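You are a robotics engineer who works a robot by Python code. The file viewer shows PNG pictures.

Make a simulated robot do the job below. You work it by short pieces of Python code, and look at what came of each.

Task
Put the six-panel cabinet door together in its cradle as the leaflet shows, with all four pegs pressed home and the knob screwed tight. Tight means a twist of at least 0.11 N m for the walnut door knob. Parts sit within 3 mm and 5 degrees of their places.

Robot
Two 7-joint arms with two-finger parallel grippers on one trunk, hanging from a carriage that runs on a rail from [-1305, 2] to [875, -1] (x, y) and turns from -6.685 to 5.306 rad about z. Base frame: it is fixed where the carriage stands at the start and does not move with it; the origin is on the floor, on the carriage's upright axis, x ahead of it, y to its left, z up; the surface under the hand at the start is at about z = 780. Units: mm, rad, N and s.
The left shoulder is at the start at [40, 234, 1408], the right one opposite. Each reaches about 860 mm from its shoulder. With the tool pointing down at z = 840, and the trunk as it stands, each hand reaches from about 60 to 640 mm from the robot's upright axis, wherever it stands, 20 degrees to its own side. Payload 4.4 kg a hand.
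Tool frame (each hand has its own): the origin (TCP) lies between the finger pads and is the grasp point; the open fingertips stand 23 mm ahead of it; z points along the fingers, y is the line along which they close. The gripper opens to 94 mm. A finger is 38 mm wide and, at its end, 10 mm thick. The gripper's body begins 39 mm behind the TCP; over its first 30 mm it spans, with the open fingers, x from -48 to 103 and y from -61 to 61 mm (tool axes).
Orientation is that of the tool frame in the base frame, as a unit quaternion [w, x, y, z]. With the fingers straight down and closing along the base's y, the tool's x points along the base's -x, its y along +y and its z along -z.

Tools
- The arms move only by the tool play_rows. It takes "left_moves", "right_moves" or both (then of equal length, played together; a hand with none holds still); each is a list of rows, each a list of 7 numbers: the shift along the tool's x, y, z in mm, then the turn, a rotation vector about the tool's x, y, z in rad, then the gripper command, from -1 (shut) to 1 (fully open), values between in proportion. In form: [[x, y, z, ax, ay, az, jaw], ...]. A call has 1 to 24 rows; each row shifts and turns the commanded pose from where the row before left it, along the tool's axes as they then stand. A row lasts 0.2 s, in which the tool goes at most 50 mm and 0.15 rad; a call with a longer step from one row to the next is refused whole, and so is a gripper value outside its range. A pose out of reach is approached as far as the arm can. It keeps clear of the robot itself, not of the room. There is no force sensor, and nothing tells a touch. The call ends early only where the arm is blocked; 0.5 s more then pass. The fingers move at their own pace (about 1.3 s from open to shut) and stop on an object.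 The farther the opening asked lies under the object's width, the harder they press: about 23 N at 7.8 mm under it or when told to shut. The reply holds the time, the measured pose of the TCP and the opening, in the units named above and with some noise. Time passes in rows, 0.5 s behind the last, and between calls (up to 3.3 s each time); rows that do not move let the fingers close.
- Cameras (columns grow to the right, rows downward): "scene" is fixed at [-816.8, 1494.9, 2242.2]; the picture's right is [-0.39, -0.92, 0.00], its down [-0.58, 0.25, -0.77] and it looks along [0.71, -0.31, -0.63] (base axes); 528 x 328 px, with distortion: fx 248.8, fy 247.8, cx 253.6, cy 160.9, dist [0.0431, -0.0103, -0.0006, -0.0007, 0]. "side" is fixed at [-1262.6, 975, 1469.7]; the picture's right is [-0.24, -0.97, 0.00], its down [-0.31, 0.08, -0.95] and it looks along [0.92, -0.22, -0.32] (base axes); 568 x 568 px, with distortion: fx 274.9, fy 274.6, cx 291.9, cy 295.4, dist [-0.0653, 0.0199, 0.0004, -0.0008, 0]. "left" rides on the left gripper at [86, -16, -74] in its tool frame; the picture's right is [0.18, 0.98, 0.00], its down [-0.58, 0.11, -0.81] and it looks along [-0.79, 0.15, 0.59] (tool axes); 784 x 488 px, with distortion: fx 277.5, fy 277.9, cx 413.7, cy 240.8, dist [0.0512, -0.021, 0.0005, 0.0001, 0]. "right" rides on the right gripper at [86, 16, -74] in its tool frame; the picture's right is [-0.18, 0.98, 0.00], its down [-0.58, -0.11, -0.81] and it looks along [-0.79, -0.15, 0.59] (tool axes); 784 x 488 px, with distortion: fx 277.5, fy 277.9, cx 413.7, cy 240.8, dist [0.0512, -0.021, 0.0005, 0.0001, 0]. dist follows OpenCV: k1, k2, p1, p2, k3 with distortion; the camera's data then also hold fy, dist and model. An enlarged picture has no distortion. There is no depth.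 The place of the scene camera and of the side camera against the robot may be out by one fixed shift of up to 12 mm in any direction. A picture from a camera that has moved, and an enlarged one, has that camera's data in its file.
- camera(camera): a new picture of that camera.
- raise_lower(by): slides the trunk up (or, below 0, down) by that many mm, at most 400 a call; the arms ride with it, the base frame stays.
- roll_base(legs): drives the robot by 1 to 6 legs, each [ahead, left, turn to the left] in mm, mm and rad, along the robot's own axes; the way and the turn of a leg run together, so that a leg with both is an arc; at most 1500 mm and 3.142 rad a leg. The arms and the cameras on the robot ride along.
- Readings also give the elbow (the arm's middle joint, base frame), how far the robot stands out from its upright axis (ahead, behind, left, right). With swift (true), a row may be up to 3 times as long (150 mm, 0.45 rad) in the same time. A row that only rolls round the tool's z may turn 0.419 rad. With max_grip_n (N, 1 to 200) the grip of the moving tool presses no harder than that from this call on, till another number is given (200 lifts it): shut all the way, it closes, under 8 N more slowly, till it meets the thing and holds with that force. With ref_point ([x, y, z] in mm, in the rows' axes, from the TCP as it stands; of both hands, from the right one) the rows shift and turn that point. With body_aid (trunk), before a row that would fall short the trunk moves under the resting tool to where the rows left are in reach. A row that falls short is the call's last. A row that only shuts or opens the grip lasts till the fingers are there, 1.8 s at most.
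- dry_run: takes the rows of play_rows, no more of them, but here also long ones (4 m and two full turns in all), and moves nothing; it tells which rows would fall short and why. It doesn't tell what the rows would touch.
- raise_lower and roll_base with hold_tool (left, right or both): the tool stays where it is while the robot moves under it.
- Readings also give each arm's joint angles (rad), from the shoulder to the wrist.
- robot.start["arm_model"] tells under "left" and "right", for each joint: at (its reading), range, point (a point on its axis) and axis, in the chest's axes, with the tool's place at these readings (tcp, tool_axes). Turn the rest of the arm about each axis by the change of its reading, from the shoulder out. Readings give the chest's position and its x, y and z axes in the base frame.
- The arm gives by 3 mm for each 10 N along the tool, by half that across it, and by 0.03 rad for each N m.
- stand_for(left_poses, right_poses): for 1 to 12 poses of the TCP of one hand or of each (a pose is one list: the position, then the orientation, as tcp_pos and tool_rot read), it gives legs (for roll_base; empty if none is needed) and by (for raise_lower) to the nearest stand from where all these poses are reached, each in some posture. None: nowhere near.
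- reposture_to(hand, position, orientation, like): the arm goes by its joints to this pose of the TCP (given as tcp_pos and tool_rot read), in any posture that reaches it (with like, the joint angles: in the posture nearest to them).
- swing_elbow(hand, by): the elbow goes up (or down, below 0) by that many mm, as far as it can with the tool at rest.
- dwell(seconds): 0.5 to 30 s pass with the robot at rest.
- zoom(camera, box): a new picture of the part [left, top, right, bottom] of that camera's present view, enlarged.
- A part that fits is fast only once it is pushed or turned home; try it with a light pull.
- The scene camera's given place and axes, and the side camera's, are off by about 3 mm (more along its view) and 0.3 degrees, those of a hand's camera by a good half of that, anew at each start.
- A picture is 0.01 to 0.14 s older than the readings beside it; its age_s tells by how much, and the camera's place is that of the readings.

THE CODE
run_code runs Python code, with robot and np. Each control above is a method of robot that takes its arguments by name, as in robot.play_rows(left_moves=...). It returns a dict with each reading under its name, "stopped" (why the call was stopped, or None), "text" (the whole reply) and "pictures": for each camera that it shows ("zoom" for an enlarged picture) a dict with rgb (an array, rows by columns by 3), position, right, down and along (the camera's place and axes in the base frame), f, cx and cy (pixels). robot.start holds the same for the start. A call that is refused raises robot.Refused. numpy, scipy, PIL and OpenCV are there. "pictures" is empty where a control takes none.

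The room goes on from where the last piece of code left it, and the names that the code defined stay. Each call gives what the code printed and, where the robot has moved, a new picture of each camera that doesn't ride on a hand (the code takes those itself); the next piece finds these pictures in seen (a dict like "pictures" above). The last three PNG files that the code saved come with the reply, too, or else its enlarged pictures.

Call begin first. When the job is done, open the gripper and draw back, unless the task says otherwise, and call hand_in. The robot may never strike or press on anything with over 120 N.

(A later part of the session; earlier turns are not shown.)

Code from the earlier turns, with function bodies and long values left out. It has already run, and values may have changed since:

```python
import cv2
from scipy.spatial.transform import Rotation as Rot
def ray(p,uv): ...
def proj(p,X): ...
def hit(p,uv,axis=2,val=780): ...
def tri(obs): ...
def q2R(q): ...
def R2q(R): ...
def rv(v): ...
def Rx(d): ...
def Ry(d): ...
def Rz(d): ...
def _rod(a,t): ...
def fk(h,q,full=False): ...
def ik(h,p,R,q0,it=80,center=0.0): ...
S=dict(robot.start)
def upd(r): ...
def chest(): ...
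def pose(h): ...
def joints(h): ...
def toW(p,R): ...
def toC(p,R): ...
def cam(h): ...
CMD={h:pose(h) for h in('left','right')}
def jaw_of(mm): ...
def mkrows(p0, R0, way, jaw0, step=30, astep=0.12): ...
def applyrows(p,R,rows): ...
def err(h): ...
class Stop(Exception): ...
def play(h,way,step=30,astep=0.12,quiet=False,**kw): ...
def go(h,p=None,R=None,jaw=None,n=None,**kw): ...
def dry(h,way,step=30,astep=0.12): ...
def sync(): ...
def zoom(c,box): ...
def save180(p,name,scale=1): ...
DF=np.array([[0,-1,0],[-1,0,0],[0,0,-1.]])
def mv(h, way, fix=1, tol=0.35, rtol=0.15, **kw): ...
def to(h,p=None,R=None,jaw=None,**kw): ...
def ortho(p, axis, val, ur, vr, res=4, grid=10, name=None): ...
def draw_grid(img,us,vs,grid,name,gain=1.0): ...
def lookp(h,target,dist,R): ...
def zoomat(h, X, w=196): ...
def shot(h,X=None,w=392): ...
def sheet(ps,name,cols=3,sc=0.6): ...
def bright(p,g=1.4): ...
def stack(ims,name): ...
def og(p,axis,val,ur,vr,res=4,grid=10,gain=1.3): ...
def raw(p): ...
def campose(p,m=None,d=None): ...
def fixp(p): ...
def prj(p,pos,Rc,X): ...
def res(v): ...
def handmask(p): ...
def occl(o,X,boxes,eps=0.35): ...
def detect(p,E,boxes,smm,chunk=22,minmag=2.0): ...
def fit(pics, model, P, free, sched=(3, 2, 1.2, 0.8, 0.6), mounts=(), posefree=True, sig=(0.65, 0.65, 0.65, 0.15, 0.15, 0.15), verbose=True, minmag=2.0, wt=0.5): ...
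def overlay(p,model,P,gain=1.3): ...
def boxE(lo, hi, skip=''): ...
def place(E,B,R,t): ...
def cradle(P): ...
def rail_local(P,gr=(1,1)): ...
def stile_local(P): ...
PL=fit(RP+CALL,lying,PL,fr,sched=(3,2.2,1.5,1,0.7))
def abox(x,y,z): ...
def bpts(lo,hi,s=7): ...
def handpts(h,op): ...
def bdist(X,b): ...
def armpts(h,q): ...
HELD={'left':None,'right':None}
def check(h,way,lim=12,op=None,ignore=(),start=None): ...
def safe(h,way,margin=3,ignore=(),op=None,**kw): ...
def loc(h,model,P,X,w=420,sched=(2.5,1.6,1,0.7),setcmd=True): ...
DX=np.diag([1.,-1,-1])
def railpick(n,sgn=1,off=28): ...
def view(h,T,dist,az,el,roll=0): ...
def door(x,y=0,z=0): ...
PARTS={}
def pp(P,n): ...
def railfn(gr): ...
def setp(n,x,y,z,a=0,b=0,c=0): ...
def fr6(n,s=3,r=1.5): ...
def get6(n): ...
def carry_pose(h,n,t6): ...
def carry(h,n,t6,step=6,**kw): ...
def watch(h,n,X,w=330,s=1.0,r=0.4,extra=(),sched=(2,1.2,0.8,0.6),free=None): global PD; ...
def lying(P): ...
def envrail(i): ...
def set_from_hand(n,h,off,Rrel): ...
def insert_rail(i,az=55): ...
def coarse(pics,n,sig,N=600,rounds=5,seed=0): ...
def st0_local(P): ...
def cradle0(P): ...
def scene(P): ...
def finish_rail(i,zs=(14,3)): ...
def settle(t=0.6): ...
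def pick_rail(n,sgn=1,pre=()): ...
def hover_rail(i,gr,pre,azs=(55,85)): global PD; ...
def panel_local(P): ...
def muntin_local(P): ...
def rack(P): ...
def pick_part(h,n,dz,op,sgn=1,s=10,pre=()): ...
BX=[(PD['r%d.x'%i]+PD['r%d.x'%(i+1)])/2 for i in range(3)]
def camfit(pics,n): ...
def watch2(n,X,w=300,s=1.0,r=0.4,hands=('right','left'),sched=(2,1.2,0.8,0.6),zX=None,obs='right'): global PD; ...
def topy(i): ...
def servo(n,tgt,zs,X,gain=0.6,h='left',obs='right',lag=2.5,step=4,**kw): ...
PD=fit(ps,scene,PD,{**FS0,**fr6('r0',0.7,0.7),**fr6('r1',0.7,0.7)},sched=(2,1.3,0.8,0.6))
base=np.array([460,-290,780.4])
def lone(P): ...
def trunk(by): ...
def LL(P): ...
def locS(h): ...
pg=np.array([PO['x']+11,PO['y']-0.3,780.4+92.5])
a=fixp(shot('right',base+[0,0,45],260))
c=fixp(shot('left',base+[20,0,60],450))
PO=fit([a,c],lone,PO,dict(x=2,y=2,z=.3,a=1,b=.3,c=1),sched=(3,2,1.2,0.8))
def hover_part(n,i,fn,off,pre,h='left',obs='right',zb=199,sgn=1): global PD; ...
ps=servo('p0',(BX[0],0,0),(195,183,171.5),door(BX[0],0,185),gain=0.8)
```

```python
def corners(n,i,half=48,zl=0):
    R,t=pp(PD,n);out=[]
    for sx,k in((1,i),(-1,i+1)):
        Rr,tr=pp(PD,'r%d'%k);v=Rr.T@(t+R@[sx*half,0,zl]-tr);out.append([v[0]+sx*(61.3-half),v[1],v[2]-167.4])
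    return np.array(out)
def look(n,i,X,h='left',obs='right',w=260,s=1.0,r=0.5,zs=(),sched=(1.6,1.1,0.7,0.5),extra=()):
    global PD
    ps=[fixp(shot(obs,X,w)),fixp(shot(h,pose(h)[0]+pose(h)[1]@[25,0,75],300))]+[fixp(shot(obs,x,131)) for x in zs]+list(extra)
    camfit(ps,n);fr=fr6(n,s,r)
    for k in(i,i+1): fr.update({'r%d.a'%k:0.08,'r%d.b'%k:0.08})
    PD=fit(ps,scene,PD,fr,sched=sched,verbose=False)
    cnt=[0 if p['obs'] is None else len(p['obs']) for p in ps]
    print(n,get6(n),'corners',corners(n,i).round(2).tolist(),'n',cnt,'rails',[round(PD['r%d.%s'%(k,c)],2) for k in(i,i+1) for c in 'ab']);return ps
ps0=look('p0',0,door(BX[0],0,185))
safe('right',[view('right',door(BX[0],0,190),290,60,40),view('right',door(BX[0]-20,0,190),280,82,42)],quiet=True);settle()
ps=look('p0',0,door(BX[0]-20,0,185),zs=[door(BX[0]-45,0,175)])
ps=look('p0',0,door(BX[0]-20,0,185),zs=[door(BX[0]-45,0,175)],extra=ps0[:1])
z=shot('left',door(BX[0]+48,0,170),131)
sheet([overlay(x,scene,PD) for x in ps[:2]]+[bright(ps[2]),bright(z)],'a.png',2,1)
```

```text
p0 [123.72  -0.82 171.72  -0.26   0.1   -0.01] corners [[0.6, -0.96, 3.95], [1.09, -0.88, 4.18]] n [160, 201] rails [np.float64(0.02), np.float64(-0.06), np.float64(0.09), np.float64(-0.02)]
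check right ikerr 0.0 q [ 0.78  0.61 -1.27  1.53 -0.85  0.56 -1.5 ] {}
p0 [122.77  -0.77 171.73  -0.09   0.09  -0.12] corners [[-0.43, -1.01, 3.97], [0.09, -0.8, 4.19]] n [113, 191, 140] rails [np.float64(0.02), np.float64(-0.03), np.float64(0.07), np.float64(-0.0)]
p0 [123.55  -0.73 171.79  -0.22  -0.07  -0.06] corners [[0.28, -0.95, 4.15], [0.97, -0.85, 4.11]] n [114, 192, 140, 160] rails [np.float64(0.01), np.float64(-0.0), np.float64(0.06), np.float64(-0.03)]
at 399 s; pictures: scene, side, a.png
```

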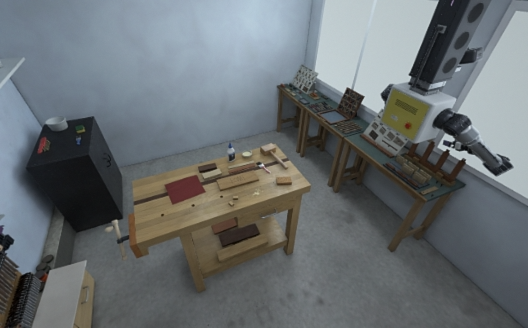

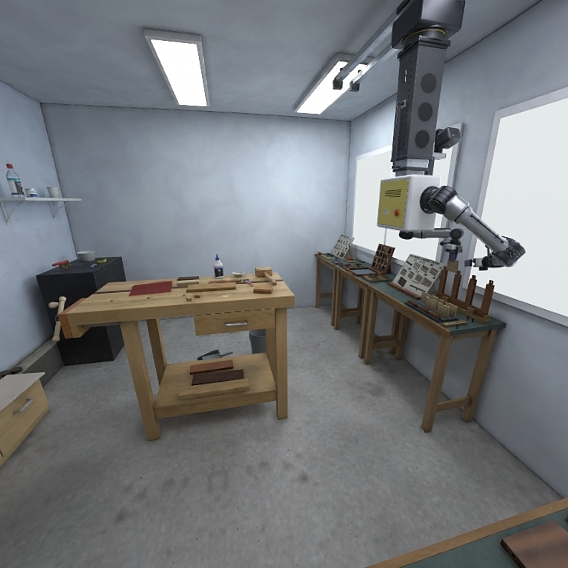

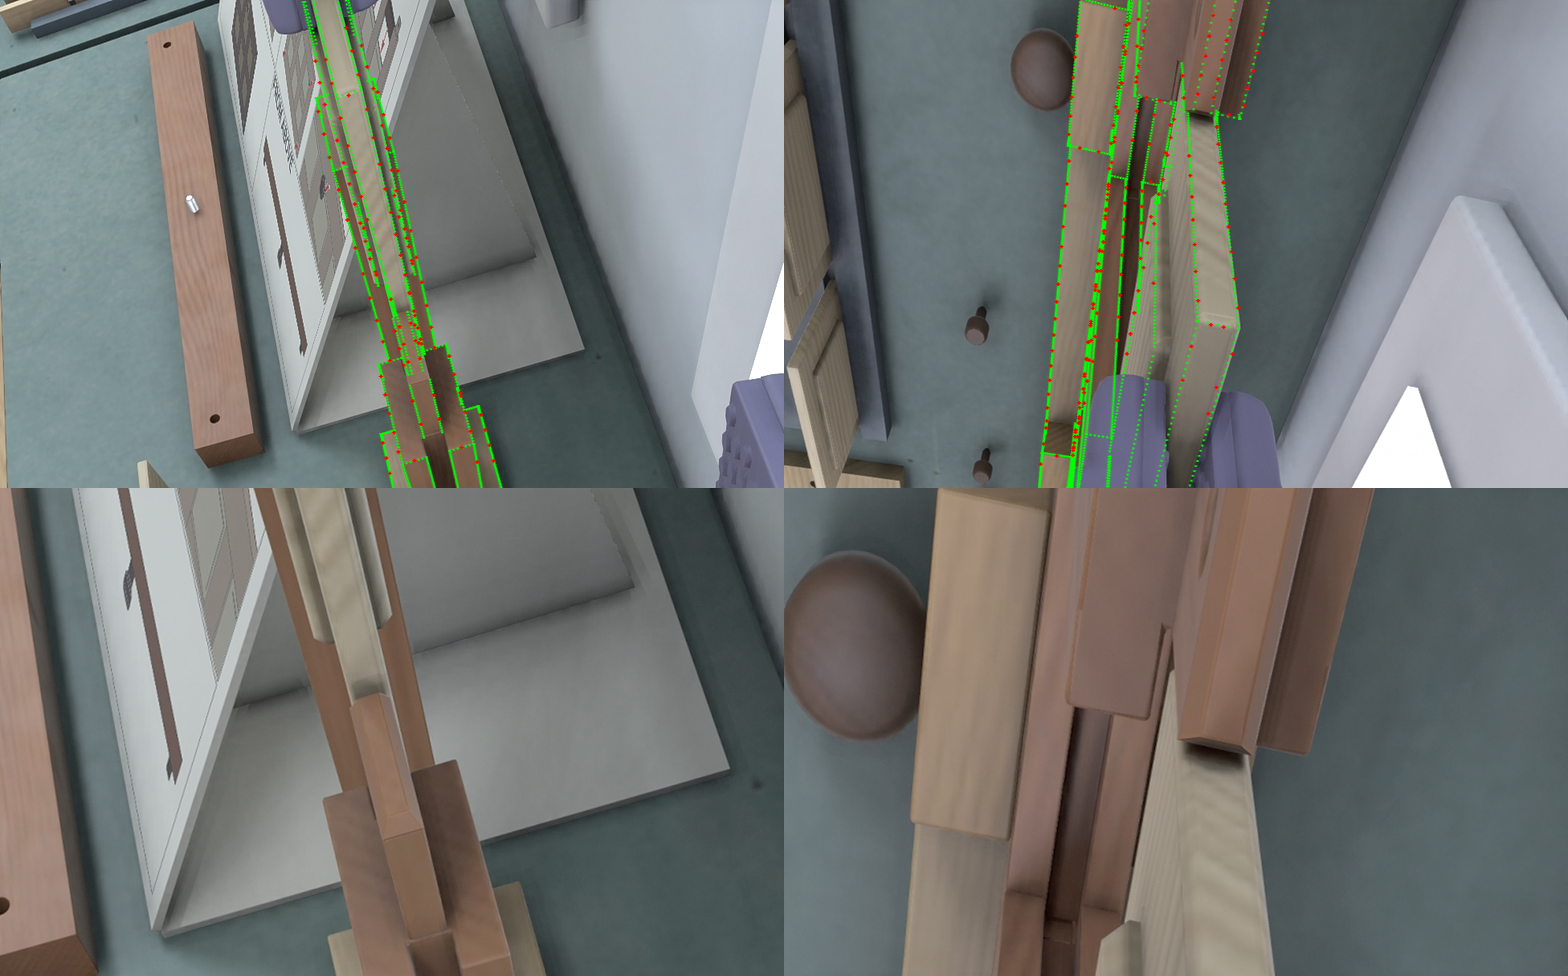

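```python
def align(n,i,X,tolx=0.45,toly=0.22,h='left',obs='right',N=10,half=48,zmin=1.2):
    for k in range(N):
        ps=look(n,i,X,h,obs);c=corners(n,i,half);ex,ey=c[:,0].mean(),c[:,1].mean();ec=np.degrees((c[0,1]-c[1,1])/(2*half));e=get6(n)
        if abs(ex)<tolx and np.abs(c[:,1]).max()<toly+0.08 and abs(ey)<toly: return ps
        t=e.copy();g=0.8;t[0]-=g*ex*(abs(ex)>tolx*0.6);t[1]-=g*ey*(abs(ey)>toly*0.5)
        if abs(ec)>0.12:t[5]-=0.7*ec
        if abs(e[3])>0.35:t[3]*=0.4
        if abs(e[4])>0.35:t[4]*=0.4
        if c[:,2].min()<zmin: t[2]+=1
        carry(h,n,t,n_=None,quiet=True) if False else go(h,*carry_pose(h,n,t),n=2,quiet=True)
        setp(n,*(e+0.7*(t-e)))
    raise Stop('not aligned')
safe('right',[view('right',door(BX[0],0,190),290,60,40),view('right',door(BX[0],0,175),260,48,24)],quiet=True);settle()
ps=align('p0',0,door(BX[0],0,180))
sheet([overlay(x,scene,PD) for x in ps[:2]],'a.png',2,1)
```

```text
check right ikerr 0.0 q [ 0.45  0.5  -1.41  1.61 -1.78 -0.49 -0.76] {}
p0 [123.52   0.07 171.81   0.35   0.22  -0.14] corners [[0.19, -0.2, 3.92], [0.74, -0.01, 4.38]] n [164, 194] rails [np.float64(0.02), np.float64(0.01), np.float64(0.05), np.float64(0.03)]
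p0 [123.42   0.19 171.96   0.44   0.35  -0.2 ] corners [[0.05, -0.13, 3.95], [0.51, 0.18, 4.66]] n [161, 195] rails [np.float64(0.02), np.float64(0.03), np.float64(0.05), np.float64(0.08)]
at 402 s; pictures: scene, side, a.png
```

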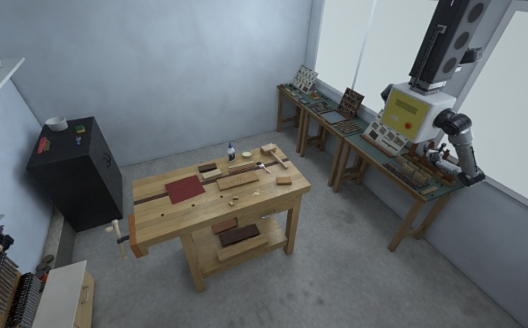

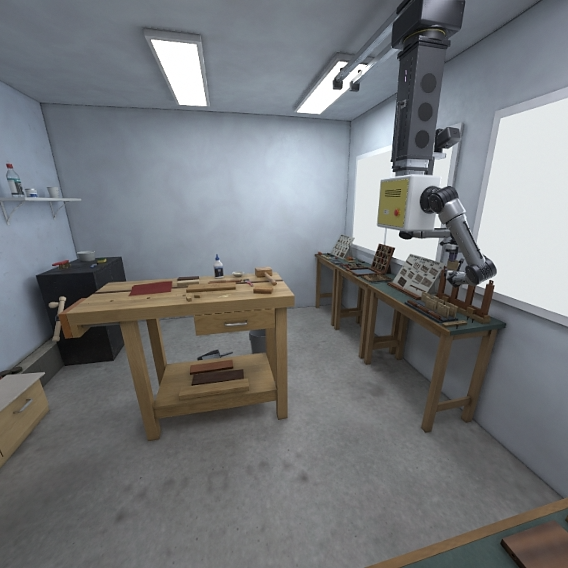

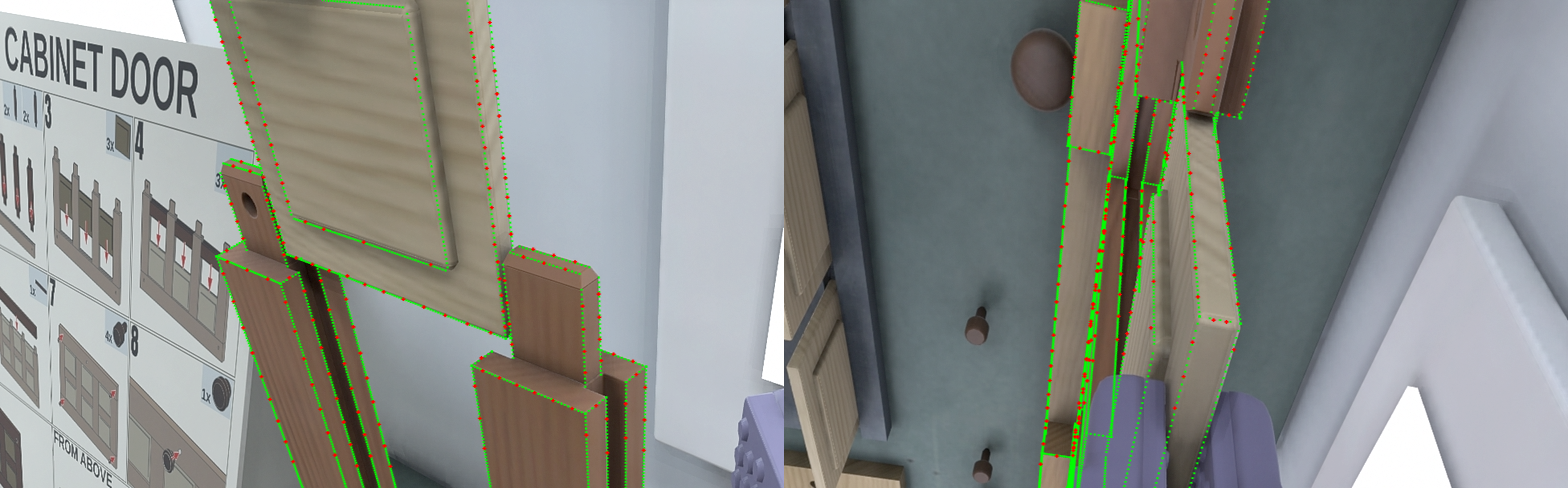

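```python
def inhand(n,p):
    R,t=pp(PD,n);return np.r_[p['Rte'].T@(t-p['tcpe']),np.degrees(Rot.from_matrix(p['Rte'].T@R@DX).as_rotvec())]
def tdown(n,i,by,X,h='left',obs='right',**kw):
    e0=get6(n);trunk(-by);PD[n+'.z']-=by;settle(0.5)
    ps=look(n,i,X,h,obs,**kw);e=get6(n);print('   lag %.2f db %.2f'%(e[2]-e0[2]+by,e[4]-e0[4]),'inhand',inhand(n,ps[1]),joints(h));return ps
X=door(BX[0],0,180)
ps=tdown('p0',0,2.5,X)
```

```text
p0 [123.39   0.49 169.8    0.46   0.54  -0.24] corners [[0.07, 0.2, 1.64], [0.41, 0.57, 2.66]] n [171, 198] rails [np.float64(0.04), np.float64(0.01), np.float64(0.07), np.float64(0.1)]
   lag 0.34 db 0.19 inhand [-12.17   0.04  94.05   0.28  -0.36   0.17] [ 0.85  0.53 -1.12  1.65  0.98 -1.64 -0.59]
at 403 s; pictures: scene, side, 557_zoom.png, 558_zoom.png
```

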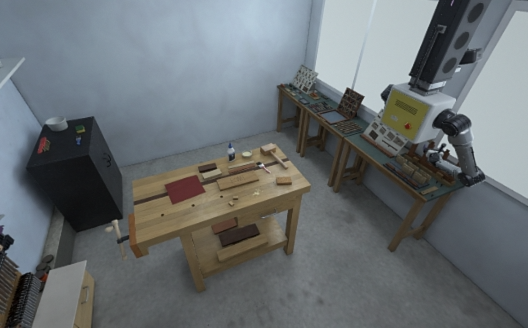

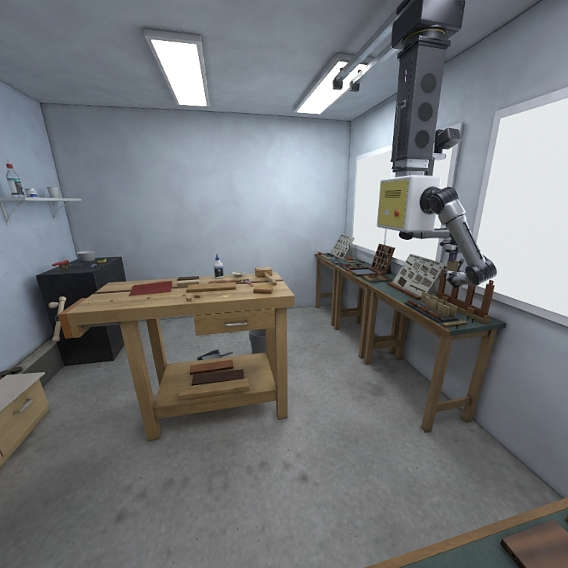

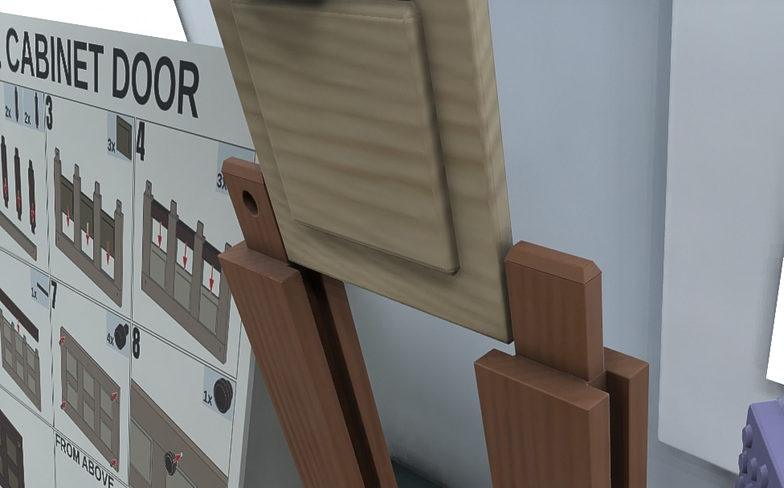

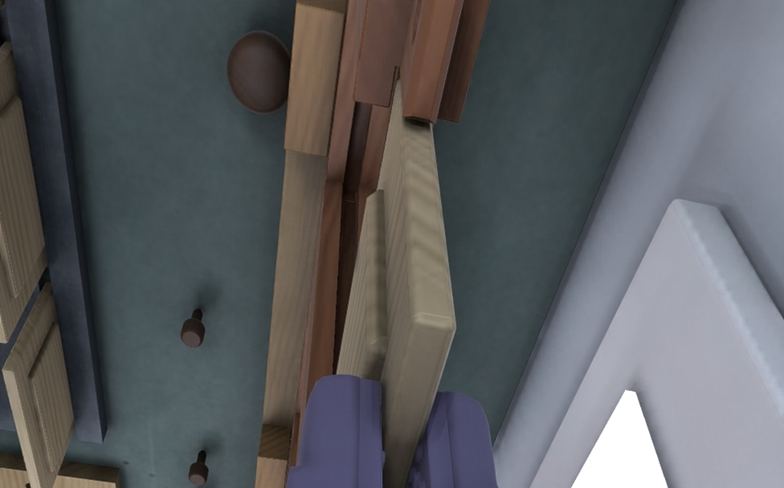

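```python
ref=None
def track(p,Xs):
    # rectified patches, independent of pose estimates: shift of the picture against the first one, in the camera's own angles
    pass
ims=[]
for k in range(4):
    ps=look('p0',0,X);print(ps[1]['tcpe'],np.degrees(Rot.from_matrix(ps[1]['Rte']@DX.T).as_rotvec()),ps[0]['d'],inhand('p0',ps[1]),S['left_joint angles'])
    z=zoom('left',[350,0,481,82]);ims.append(z);settle(1.5)
g=[cv2.cvtColor(z['rgb'],cv2.COLOR_RGB2GRAY).astype(np.float32) for z in ims]
for k in range(1,4): print(cv2.phaseCorrelate(g[0][:260,250:],g[k][:260,250:]))
sheet(ims,'a.png',2,1)
```

```text
p0 [123.32   0.53 170.07   0.5    0.66  -0.27] corners [[0.06, 0.27, 1.82], [0.27, 0.68, 3.04]] n [172, 199] rails [np.float64(0.05), np.float64(-0.01), np.float64(0.09), np.float64(0.13)]
[ 250.08 -517.08 1113.4 ] [ 0.19  0.18 -0.17] [ 0.06 -0.5  -0.07 -0.07  0.05  0.04] [-12.21  -0.03  93.76   0.3   -0.48   0.19] [0.855, 0.534, -1.119, 1.646, 0.977, -1.642, -0.595]
p0 [123.26   0.51 169.94   0.5    0.7   -0.27] corners [[0.03, 0.3, 1.67], [0.15, 0.72, 2.95]] n [170, 197] rails [np.float64(0.07), np.float64(-0.02), np.float64(0.11), np.float64(0.14)]
[ 249.96 -517.09 1113.51] [ 0.2   0.16 -0.19] [ 0.02 -0.45 -0.01 -0.06  0.08  0.02] [-12.17  -0.02  93.99   0.3   -0.53   0.17] [0.855, 0.534, -1.119, 1.646, 0.977, -1.642, -0.595]
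p0 [123.3    0.48 169.92   0.5    0.68  -0.28] corners [[0.1, 0.29, 1.65], [0.16, 0.74, 2.92]] n [169, 199] rails [np.float64(0.08), np.float64(-0.03), np.float64(0.13), np.float64(0.16)]
[ 249.99 -517.14 1113.51] [ 0.21  0.18 -0.19] [ 0.05 -0.49  0.01 -0.06  0.08  0.01] [-12.14  -0.02  94.02   0.29  -0.51   0.18] [0.855, 0.534, -1.119, 1.646, 0.977, -1.642, -0.595]
p0 [123.3    0.46 169.94   0.49   0.67  -0.28] corners [[0.11, 0.29, 1.68], [0.13, 0.75, 2.92]] n [169, 199] rails [np.float64(0.09), np.float64(-0.03), np.float64(0.14), np.float64(0.17)]
[ 249.96 -517.17 1113.51] [ 0.22  0.17 -0.19] [ 0.08 -0.51  0.05 -0.06  0.08  0.  ] [-12.13  -0.02  94.     0.27  -0.5    0.18] [0.855, 0.534, -1.119, 1.646, 0.977, -1.642, -0.595]
((0.16167526312631253, -0.2967939795743746), 0.9188145314911266)
((0.13902761497945448, -0.2526812710219133), 0.9285959751877438)
((0.11818819364100364, -0.2706021834458454), 0.9166273416903774)
at 409 s; pictures: scene, side, a.png
```

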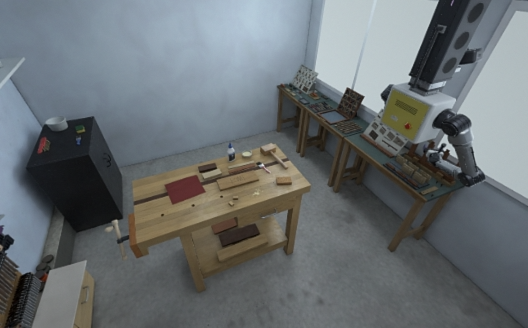

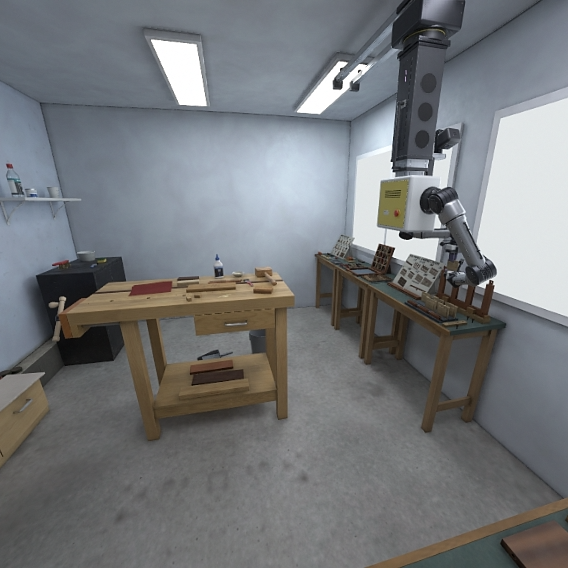

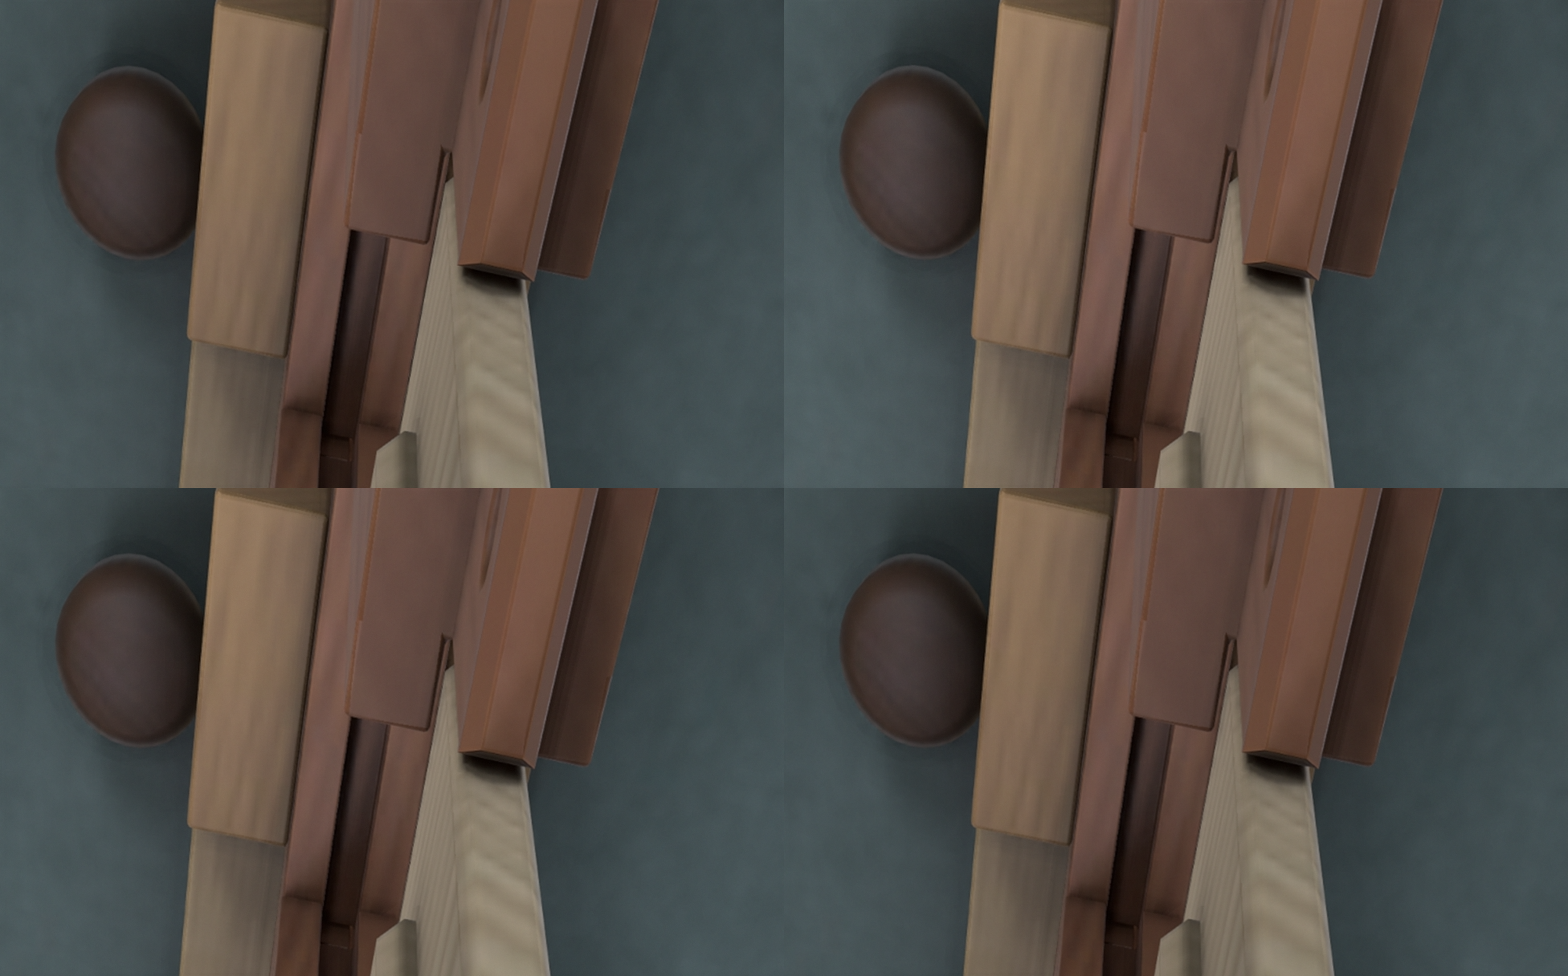

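```python
PD.update({'r0.a':0.04,'r0.b':0.0,'r1.a':0.08,'r1.b':-0.02,'r0.x':184.35,'r0.y':0.25,'r1.x':61.5,'r1.y':0.2,'r0.z':0.1,'r1.z':0.1})
def look(n,i,X,h='left',obs='right',w=260,s=1.0,r=0.5,zs=(),sched=(1.6,1.1,0.7,0.5),extra=(),rails=False):
    global PD
    ps=[fixp(shot(obs,X,w)),fixp(shot(h,pose(h)[0]+pose(h)[1]@[25,0,75],300))]+[fixp(shot(obs,x,131)) for x in zs]+list(extra)
    camfit(ps,n);fr=fr6(n,s,r)
    PD=fit(ps,scene,PD,fr,sched=sched,verbose=False)
    cnt=[0 if p['obs'] is None else len(p['obs']) for p in ps]
    print(n,get6(n),'corners',corners(n,i).round(2).tolist(),'n',cnt);return ps
ps0=look('p0',0,X)
safe('right',[view('right',door(BX[0],0,190),290,60,40),view('right',door(BX[0]-20,0,190),280,80,42)],quiet=True);settle()
X=door(BX[0]-20,0,185)
ps=look('p0',0,X);ps=look('p0',0,X,zs=[door(BX[0]-45,0,175)])
sheet([overlay(x,scene,PD) for x in ps],'a.png',2,1)
```

```text
p0 [122.98   0.56 169.69   0.52   0.68  -0.2 ] corners [[-0.07, 0.25, 1.62], [0.25, 0.73, 2.76]] n [170, 199]
check right ikerr 0.0 q [ 0.81  0.64 -1.35  1.58 -0.79  0.46 -1.51] {}
p0 [123.77   0.9  169.66   0.38   0.4   -0.12] corners [[0.72, 0.66, 1.82], [1.03, 1.0, 2.49]] n [123, 195]
p0 [124.34   0.86 169.62   0.3    0.1   -0.04] corners [[1.29, 0.69, 2.04], [1.6, 0.89, 2.2]] n [123, 196, 145]
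at 411 s; pictures: scene, side, a.png
```

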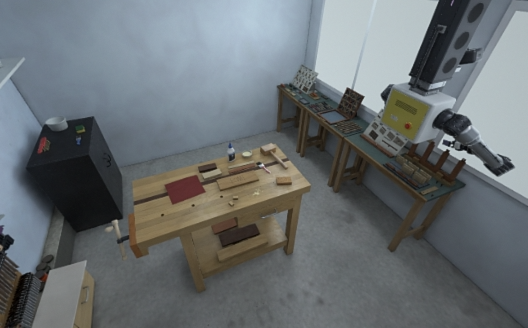

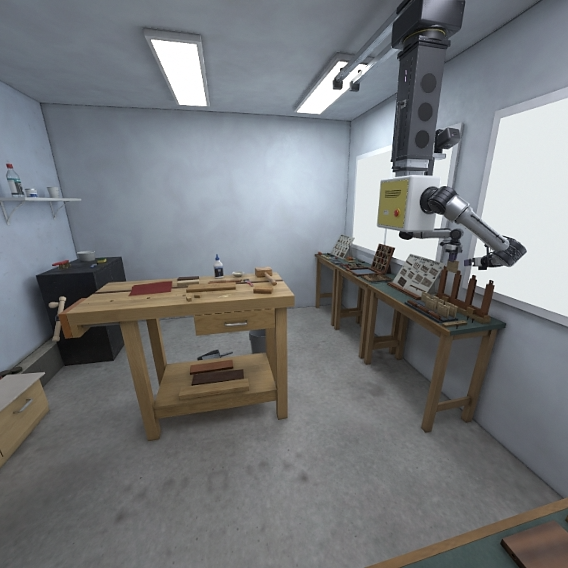

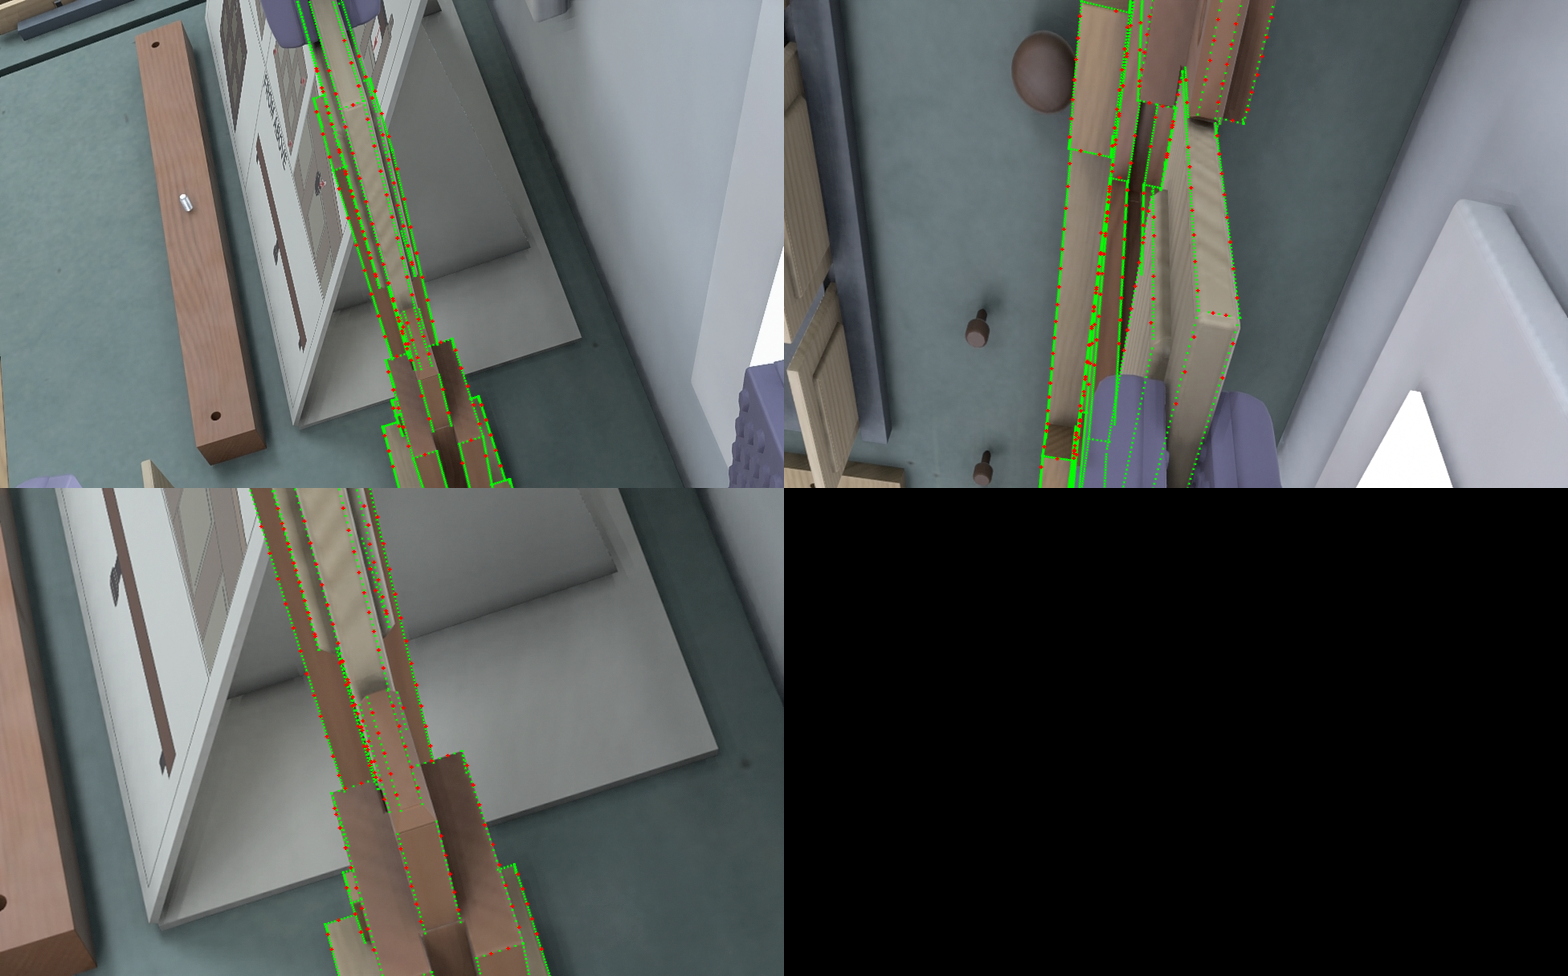

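```python
def align(n,i,X,tolx=0.45,toly=0.22,h='left',obs='right',N=10,half=48,zmin=1.0,zs=(),gx=0.7):
    for k in range(N):
        ps=look(n,i,X,h,obs,zs=zs);c=corners(n,i,half);ex,ey=c[:,0].mean(),c[:,1].mean();ec=np.degrees((c[0,1]-c[1,1])/(2*half));e=get6(n)
        if abs(ex)<tolx and np.abs(c[:,1]).max()<toly+0.12 and abs(ey)<toly: return ps
        t=e.copy();t[0]-=gx*ex*(abs(ex)>tolx*0.7);t[1]-=0.7*ey*(abs(ey)>toly*0.5)
        if abs(ec)>0.2:t[5]-=0.6*ec
        if c[:,2].min()<zmin: t[2]+=1
        print('    move',t-e)
        go(h,*carry_pose(h,n,t),n=2,quiet=True);settle(0.5)
        setp(n,*(e+0.7*(t-e)))
    raise Stop('not aligned')
PD['p0.x']=123.5
ZS=[door(BX[0]-45,0,175)]
ps=align('p0',0,X,tolx=1.6,zs=ZS)
```

```text
p0 [124.16   0.88 169.86   0.26  -0.5    0.01] corners [[1.11, 0.75, 2.78], [1.42, 0.87, 1.94]] n [125, 198, 146]
    move [-0.89 -0.56  0.    0.    0.    0.  ]
p0 [124.06   1.36 169.8    0.31  -0.93  -0.08] corners [[1.0, 1.15, 3.08], [1.33, 1.42, 1.51]] n [120, 195, 145]
    move [-0.81 -0.9   0.    0.    0.    0.  ]
p0 [123.7    0.21 170.33   0.42  -0.98  -0.1 ] corners [[0.65, -0.02, 3.65], [0.97, 0.29, 2.0]] n [122, 195, 146]
at 413 s; pictures: scene, side, 598_zoom.png, 599_zoom.png, 600_zoom.png
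```

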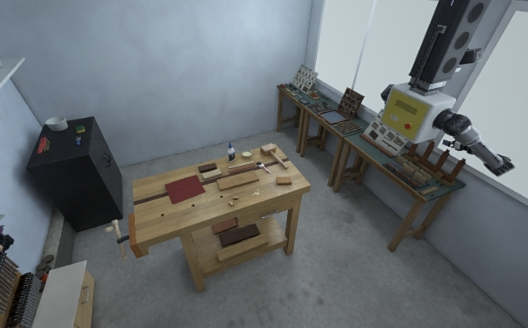

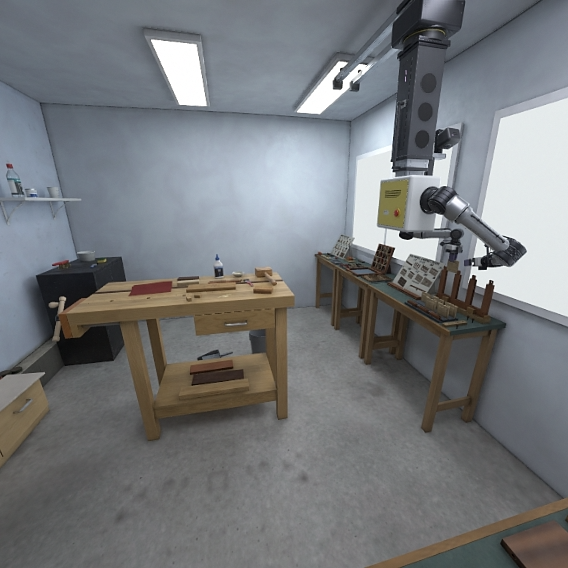

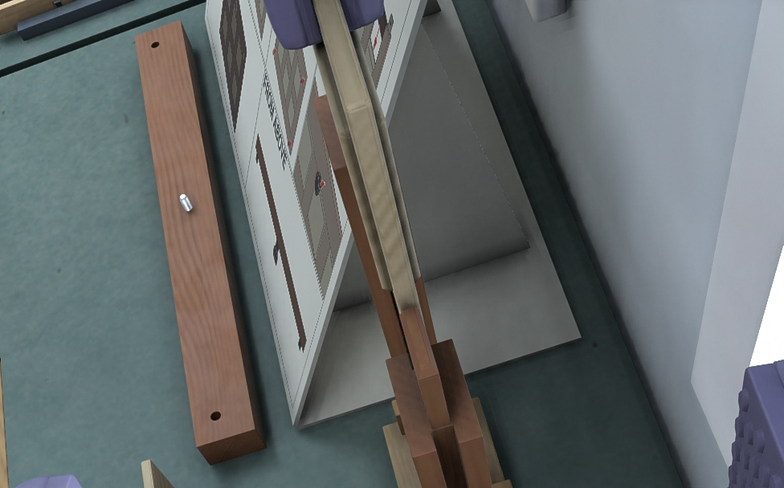

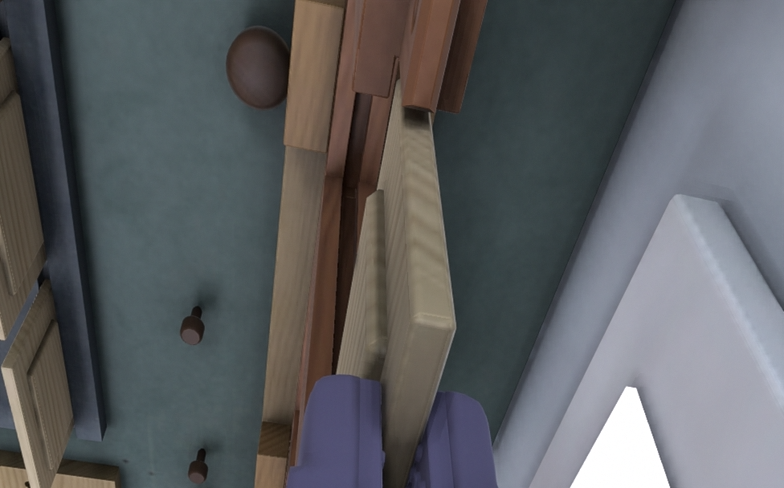

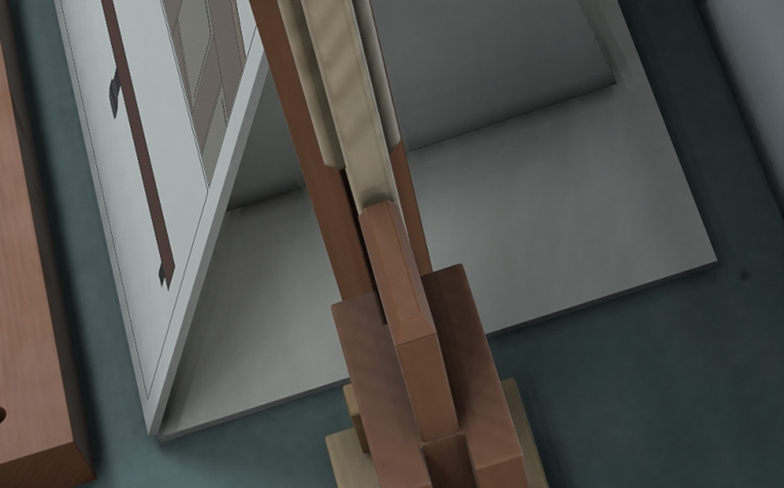

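```python
PD['p0.b']=0
ims=[]
for by in(2,2.2,2):
    ps=tdown('p0',0,by,X,zs=ZS,r=0.3);ims+=[bright(ps[2],1.2),bright(zoom('left',[350,0,481,82]),1.3)]
    c=corners('p0',0)
    if c[:,2].min()>-0.5 and np.abs(c[:,1]).max()>0.5: print('off');break
sheet(ims,'a.png',2,0.9)
```

```text
p0 [123.34   0.15 168.11   0.39   0.    -0.12] corners [[0.29, -0.09, 0.6], [0.6, 0.25, 0.61]] n [121, 196, 144]
   lag -0.22 db 0.00 inhand [-10.76  -0.08  93.99   0.21   0.23   0.05] [ 0.85  0.53 -1.12  1.64  0.97 -1.64 -0.6 ]
p0 [123.22   0.18 166.     0.35  -0.    -0.1 ] corners [[0.17, -0.04, -1.5], [0.48, 0.26, -1.51]] n [120, 196, 144]
   lag 0.09 db -0.01 inhand [-10.83  -0.04  93.97   0.2    0.16  -0.  ] [ 0.86  0.53 -1.12  1.64  0.98 -1.64 -0.59]
p0 [123.96   0.15 163.44   0.41  -0.25  -0.22] corners [[0.91, -0.18, -3.85], [1.22, 0.32, -4.28]] n [121, 185, 142]
   lag -0.56 db -0.25 inhand [-11.68   0.06  94.23   0.29   0.31   0.07] [ 0.85  0.53 -1.12  1.64  0.98 -1.64 -0.59]
at 417 s; pictures: scene, side, a.png
```

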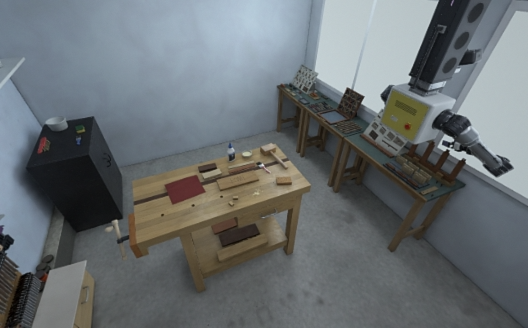

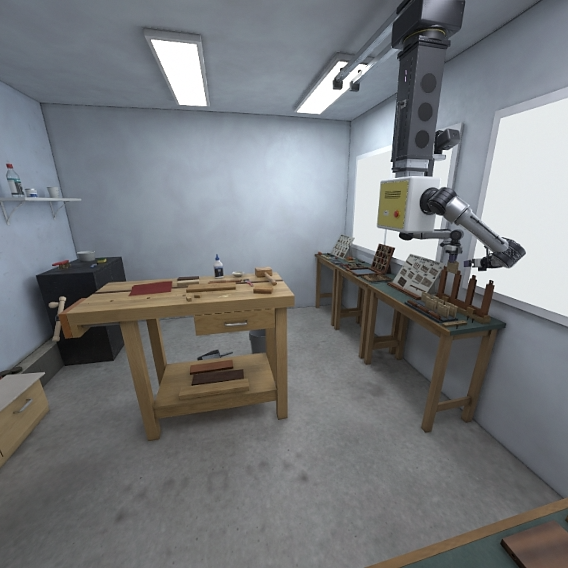

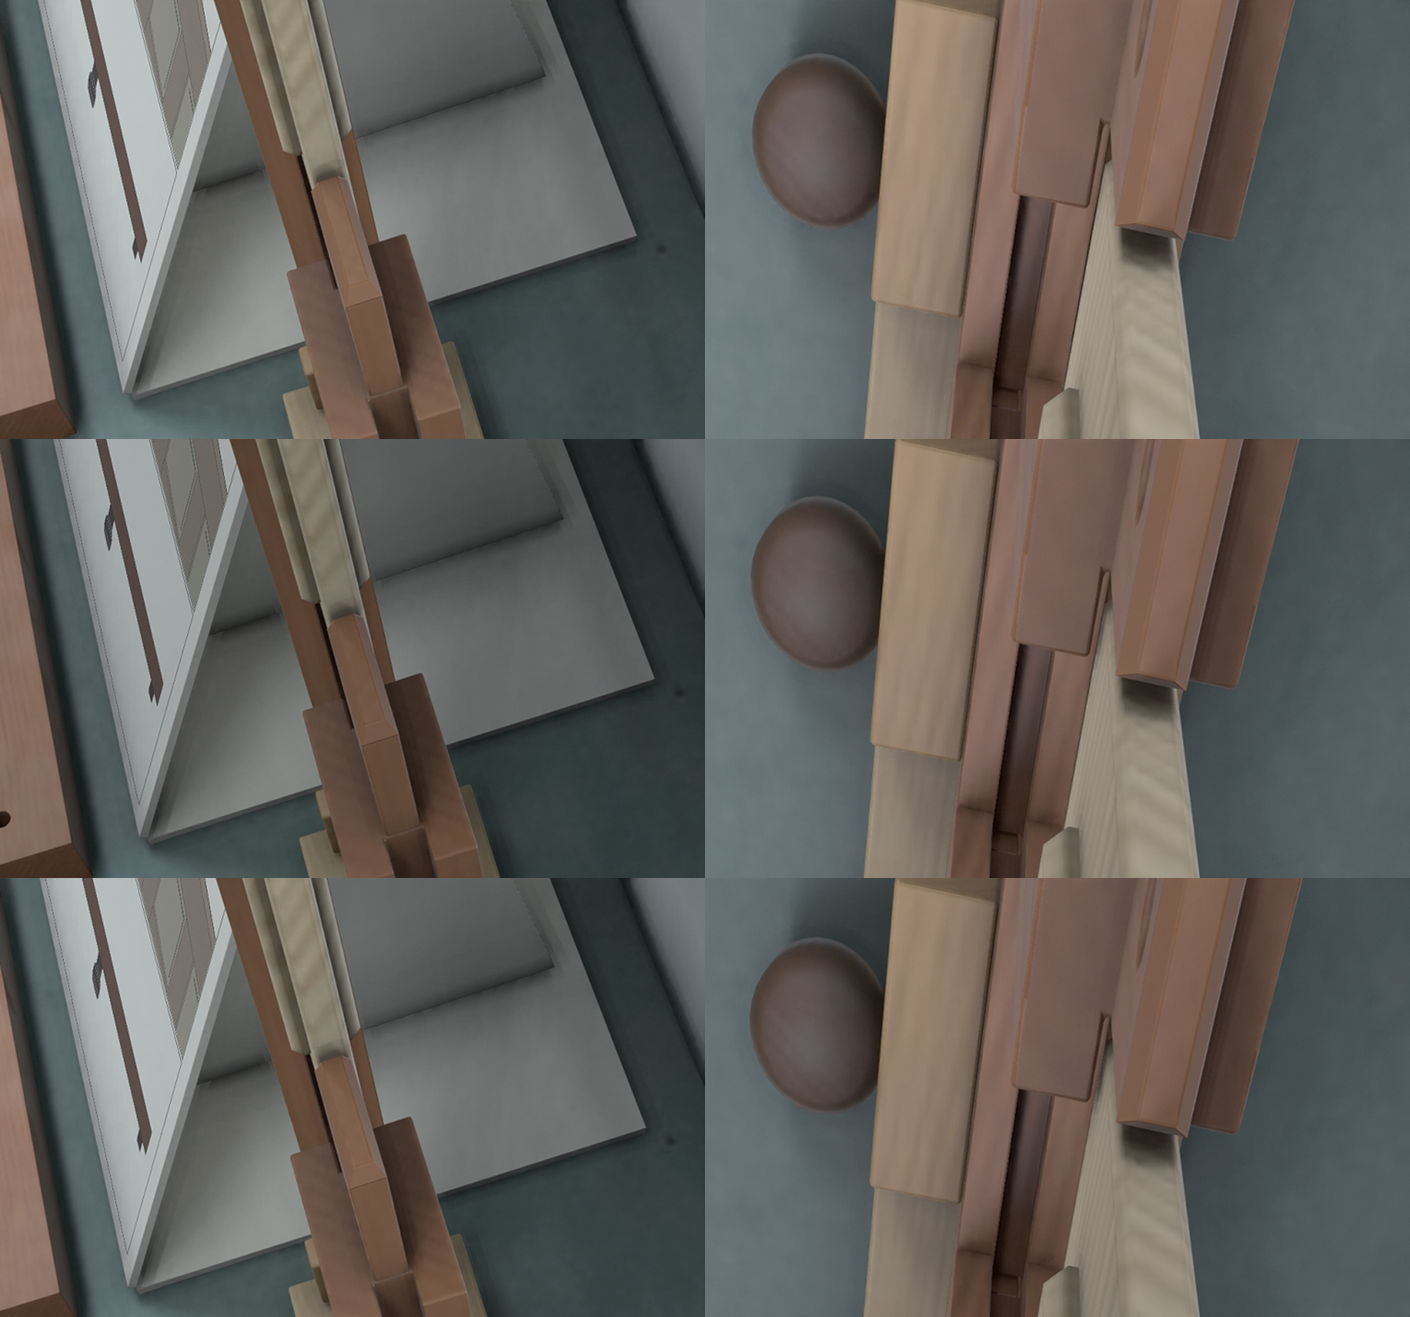

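```python
def trunkh(by,hold):
    r=upd(robot.raise_lower(by=float(by),hold_tool=hold))
    if r['stopped']: print('STOP',r['stopped'])
    for h in CMD:
        CMD[h]=pose(h) if h==hold else (CMD[h][0]+[0,0,by],CMD[h][1])
ps=tdown('p0',0,5,X,zs=ZS,r=0.3)
safe('right',[view('right',door(BX[0],0,190),290,55,40),view('right',door(BX[0],0,165),300,15,12)],quiet=True);settle()
X=door(BX[0],0,170);ims=[]
ps=look('p0',0,X,w=360)
for by in(20,35,30):
    trunkh(-by,'right');PD['p0.z']-=by;settle();ps=look('p0',0,X,w=360,sched=(2.5,1.6,1,0.6));print(inhand('p0',ps[1]),pose('left')[0]);ims.append(overlay(ps[0],scene,PD))
    if abs(get6('p0')[4])>1.5 or abs(get6('p0')[0]-BX[0])>2: break
sheet(ims,'a.png',2,1)
```

```text
p0 [123.35   0.15 158.41   0.37  -0.3   -0.18] corners [[0.3, -0.15, -8.83], [0.6, 0.28, -9.35]] n [116, 188, 140]
   lag -0.03 db -0.05 inhand [-10.82  -0.05  94.91   0.24   0.45   0.06] [ 0.85  0.53 -1.12  1.64  0.97 -1.64 -0.6 ]
check right ikerr 0.0 q [ 0.37  0.18 -1.72  1.42 -1.52 -1.41 -1.15] {}
p0 [122.32   0.09 158.19   0.55   0.03  -0.26] corners [[-0.73, -0.27, -9.33], [-0.42, 0.29, -9.28]] n [207, 182]
p0 [122.38   0.25 138.47   0.63   0.09  -0.07] corners [[-0.67, 0.03, -29.11], [-0.37, 0.27, -28.96]] n [205, 178]
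[-11.67  -0.12  94.4    0.48   0.02  -0.06] [ 249.5 -518.3 1083.1]
p0 [121.26   0.95 104.02   0.97   0.73  -0.01] corners [[-1.8, 0.76, -64.09], [-1.5, 0.87, -62.87]] n [180, 176]
[-12.12  -0.24  93.88   0.82  -0.52  -0.1 ] [ 248.  -517.7 1047.6]
p0 [121.03   0.98  74.12   1.23   0.82  -0.17] corners [[-2.02, 0.64, -94.07], [-1.73, 0.98, -92.69]] n [166, 171]
[-12.44  -0.8   93.58   1.16  -0.72   0.01] [ 248.1 -516.7 1017.4]
at 427 s; pictures: scene, side, a.png
```

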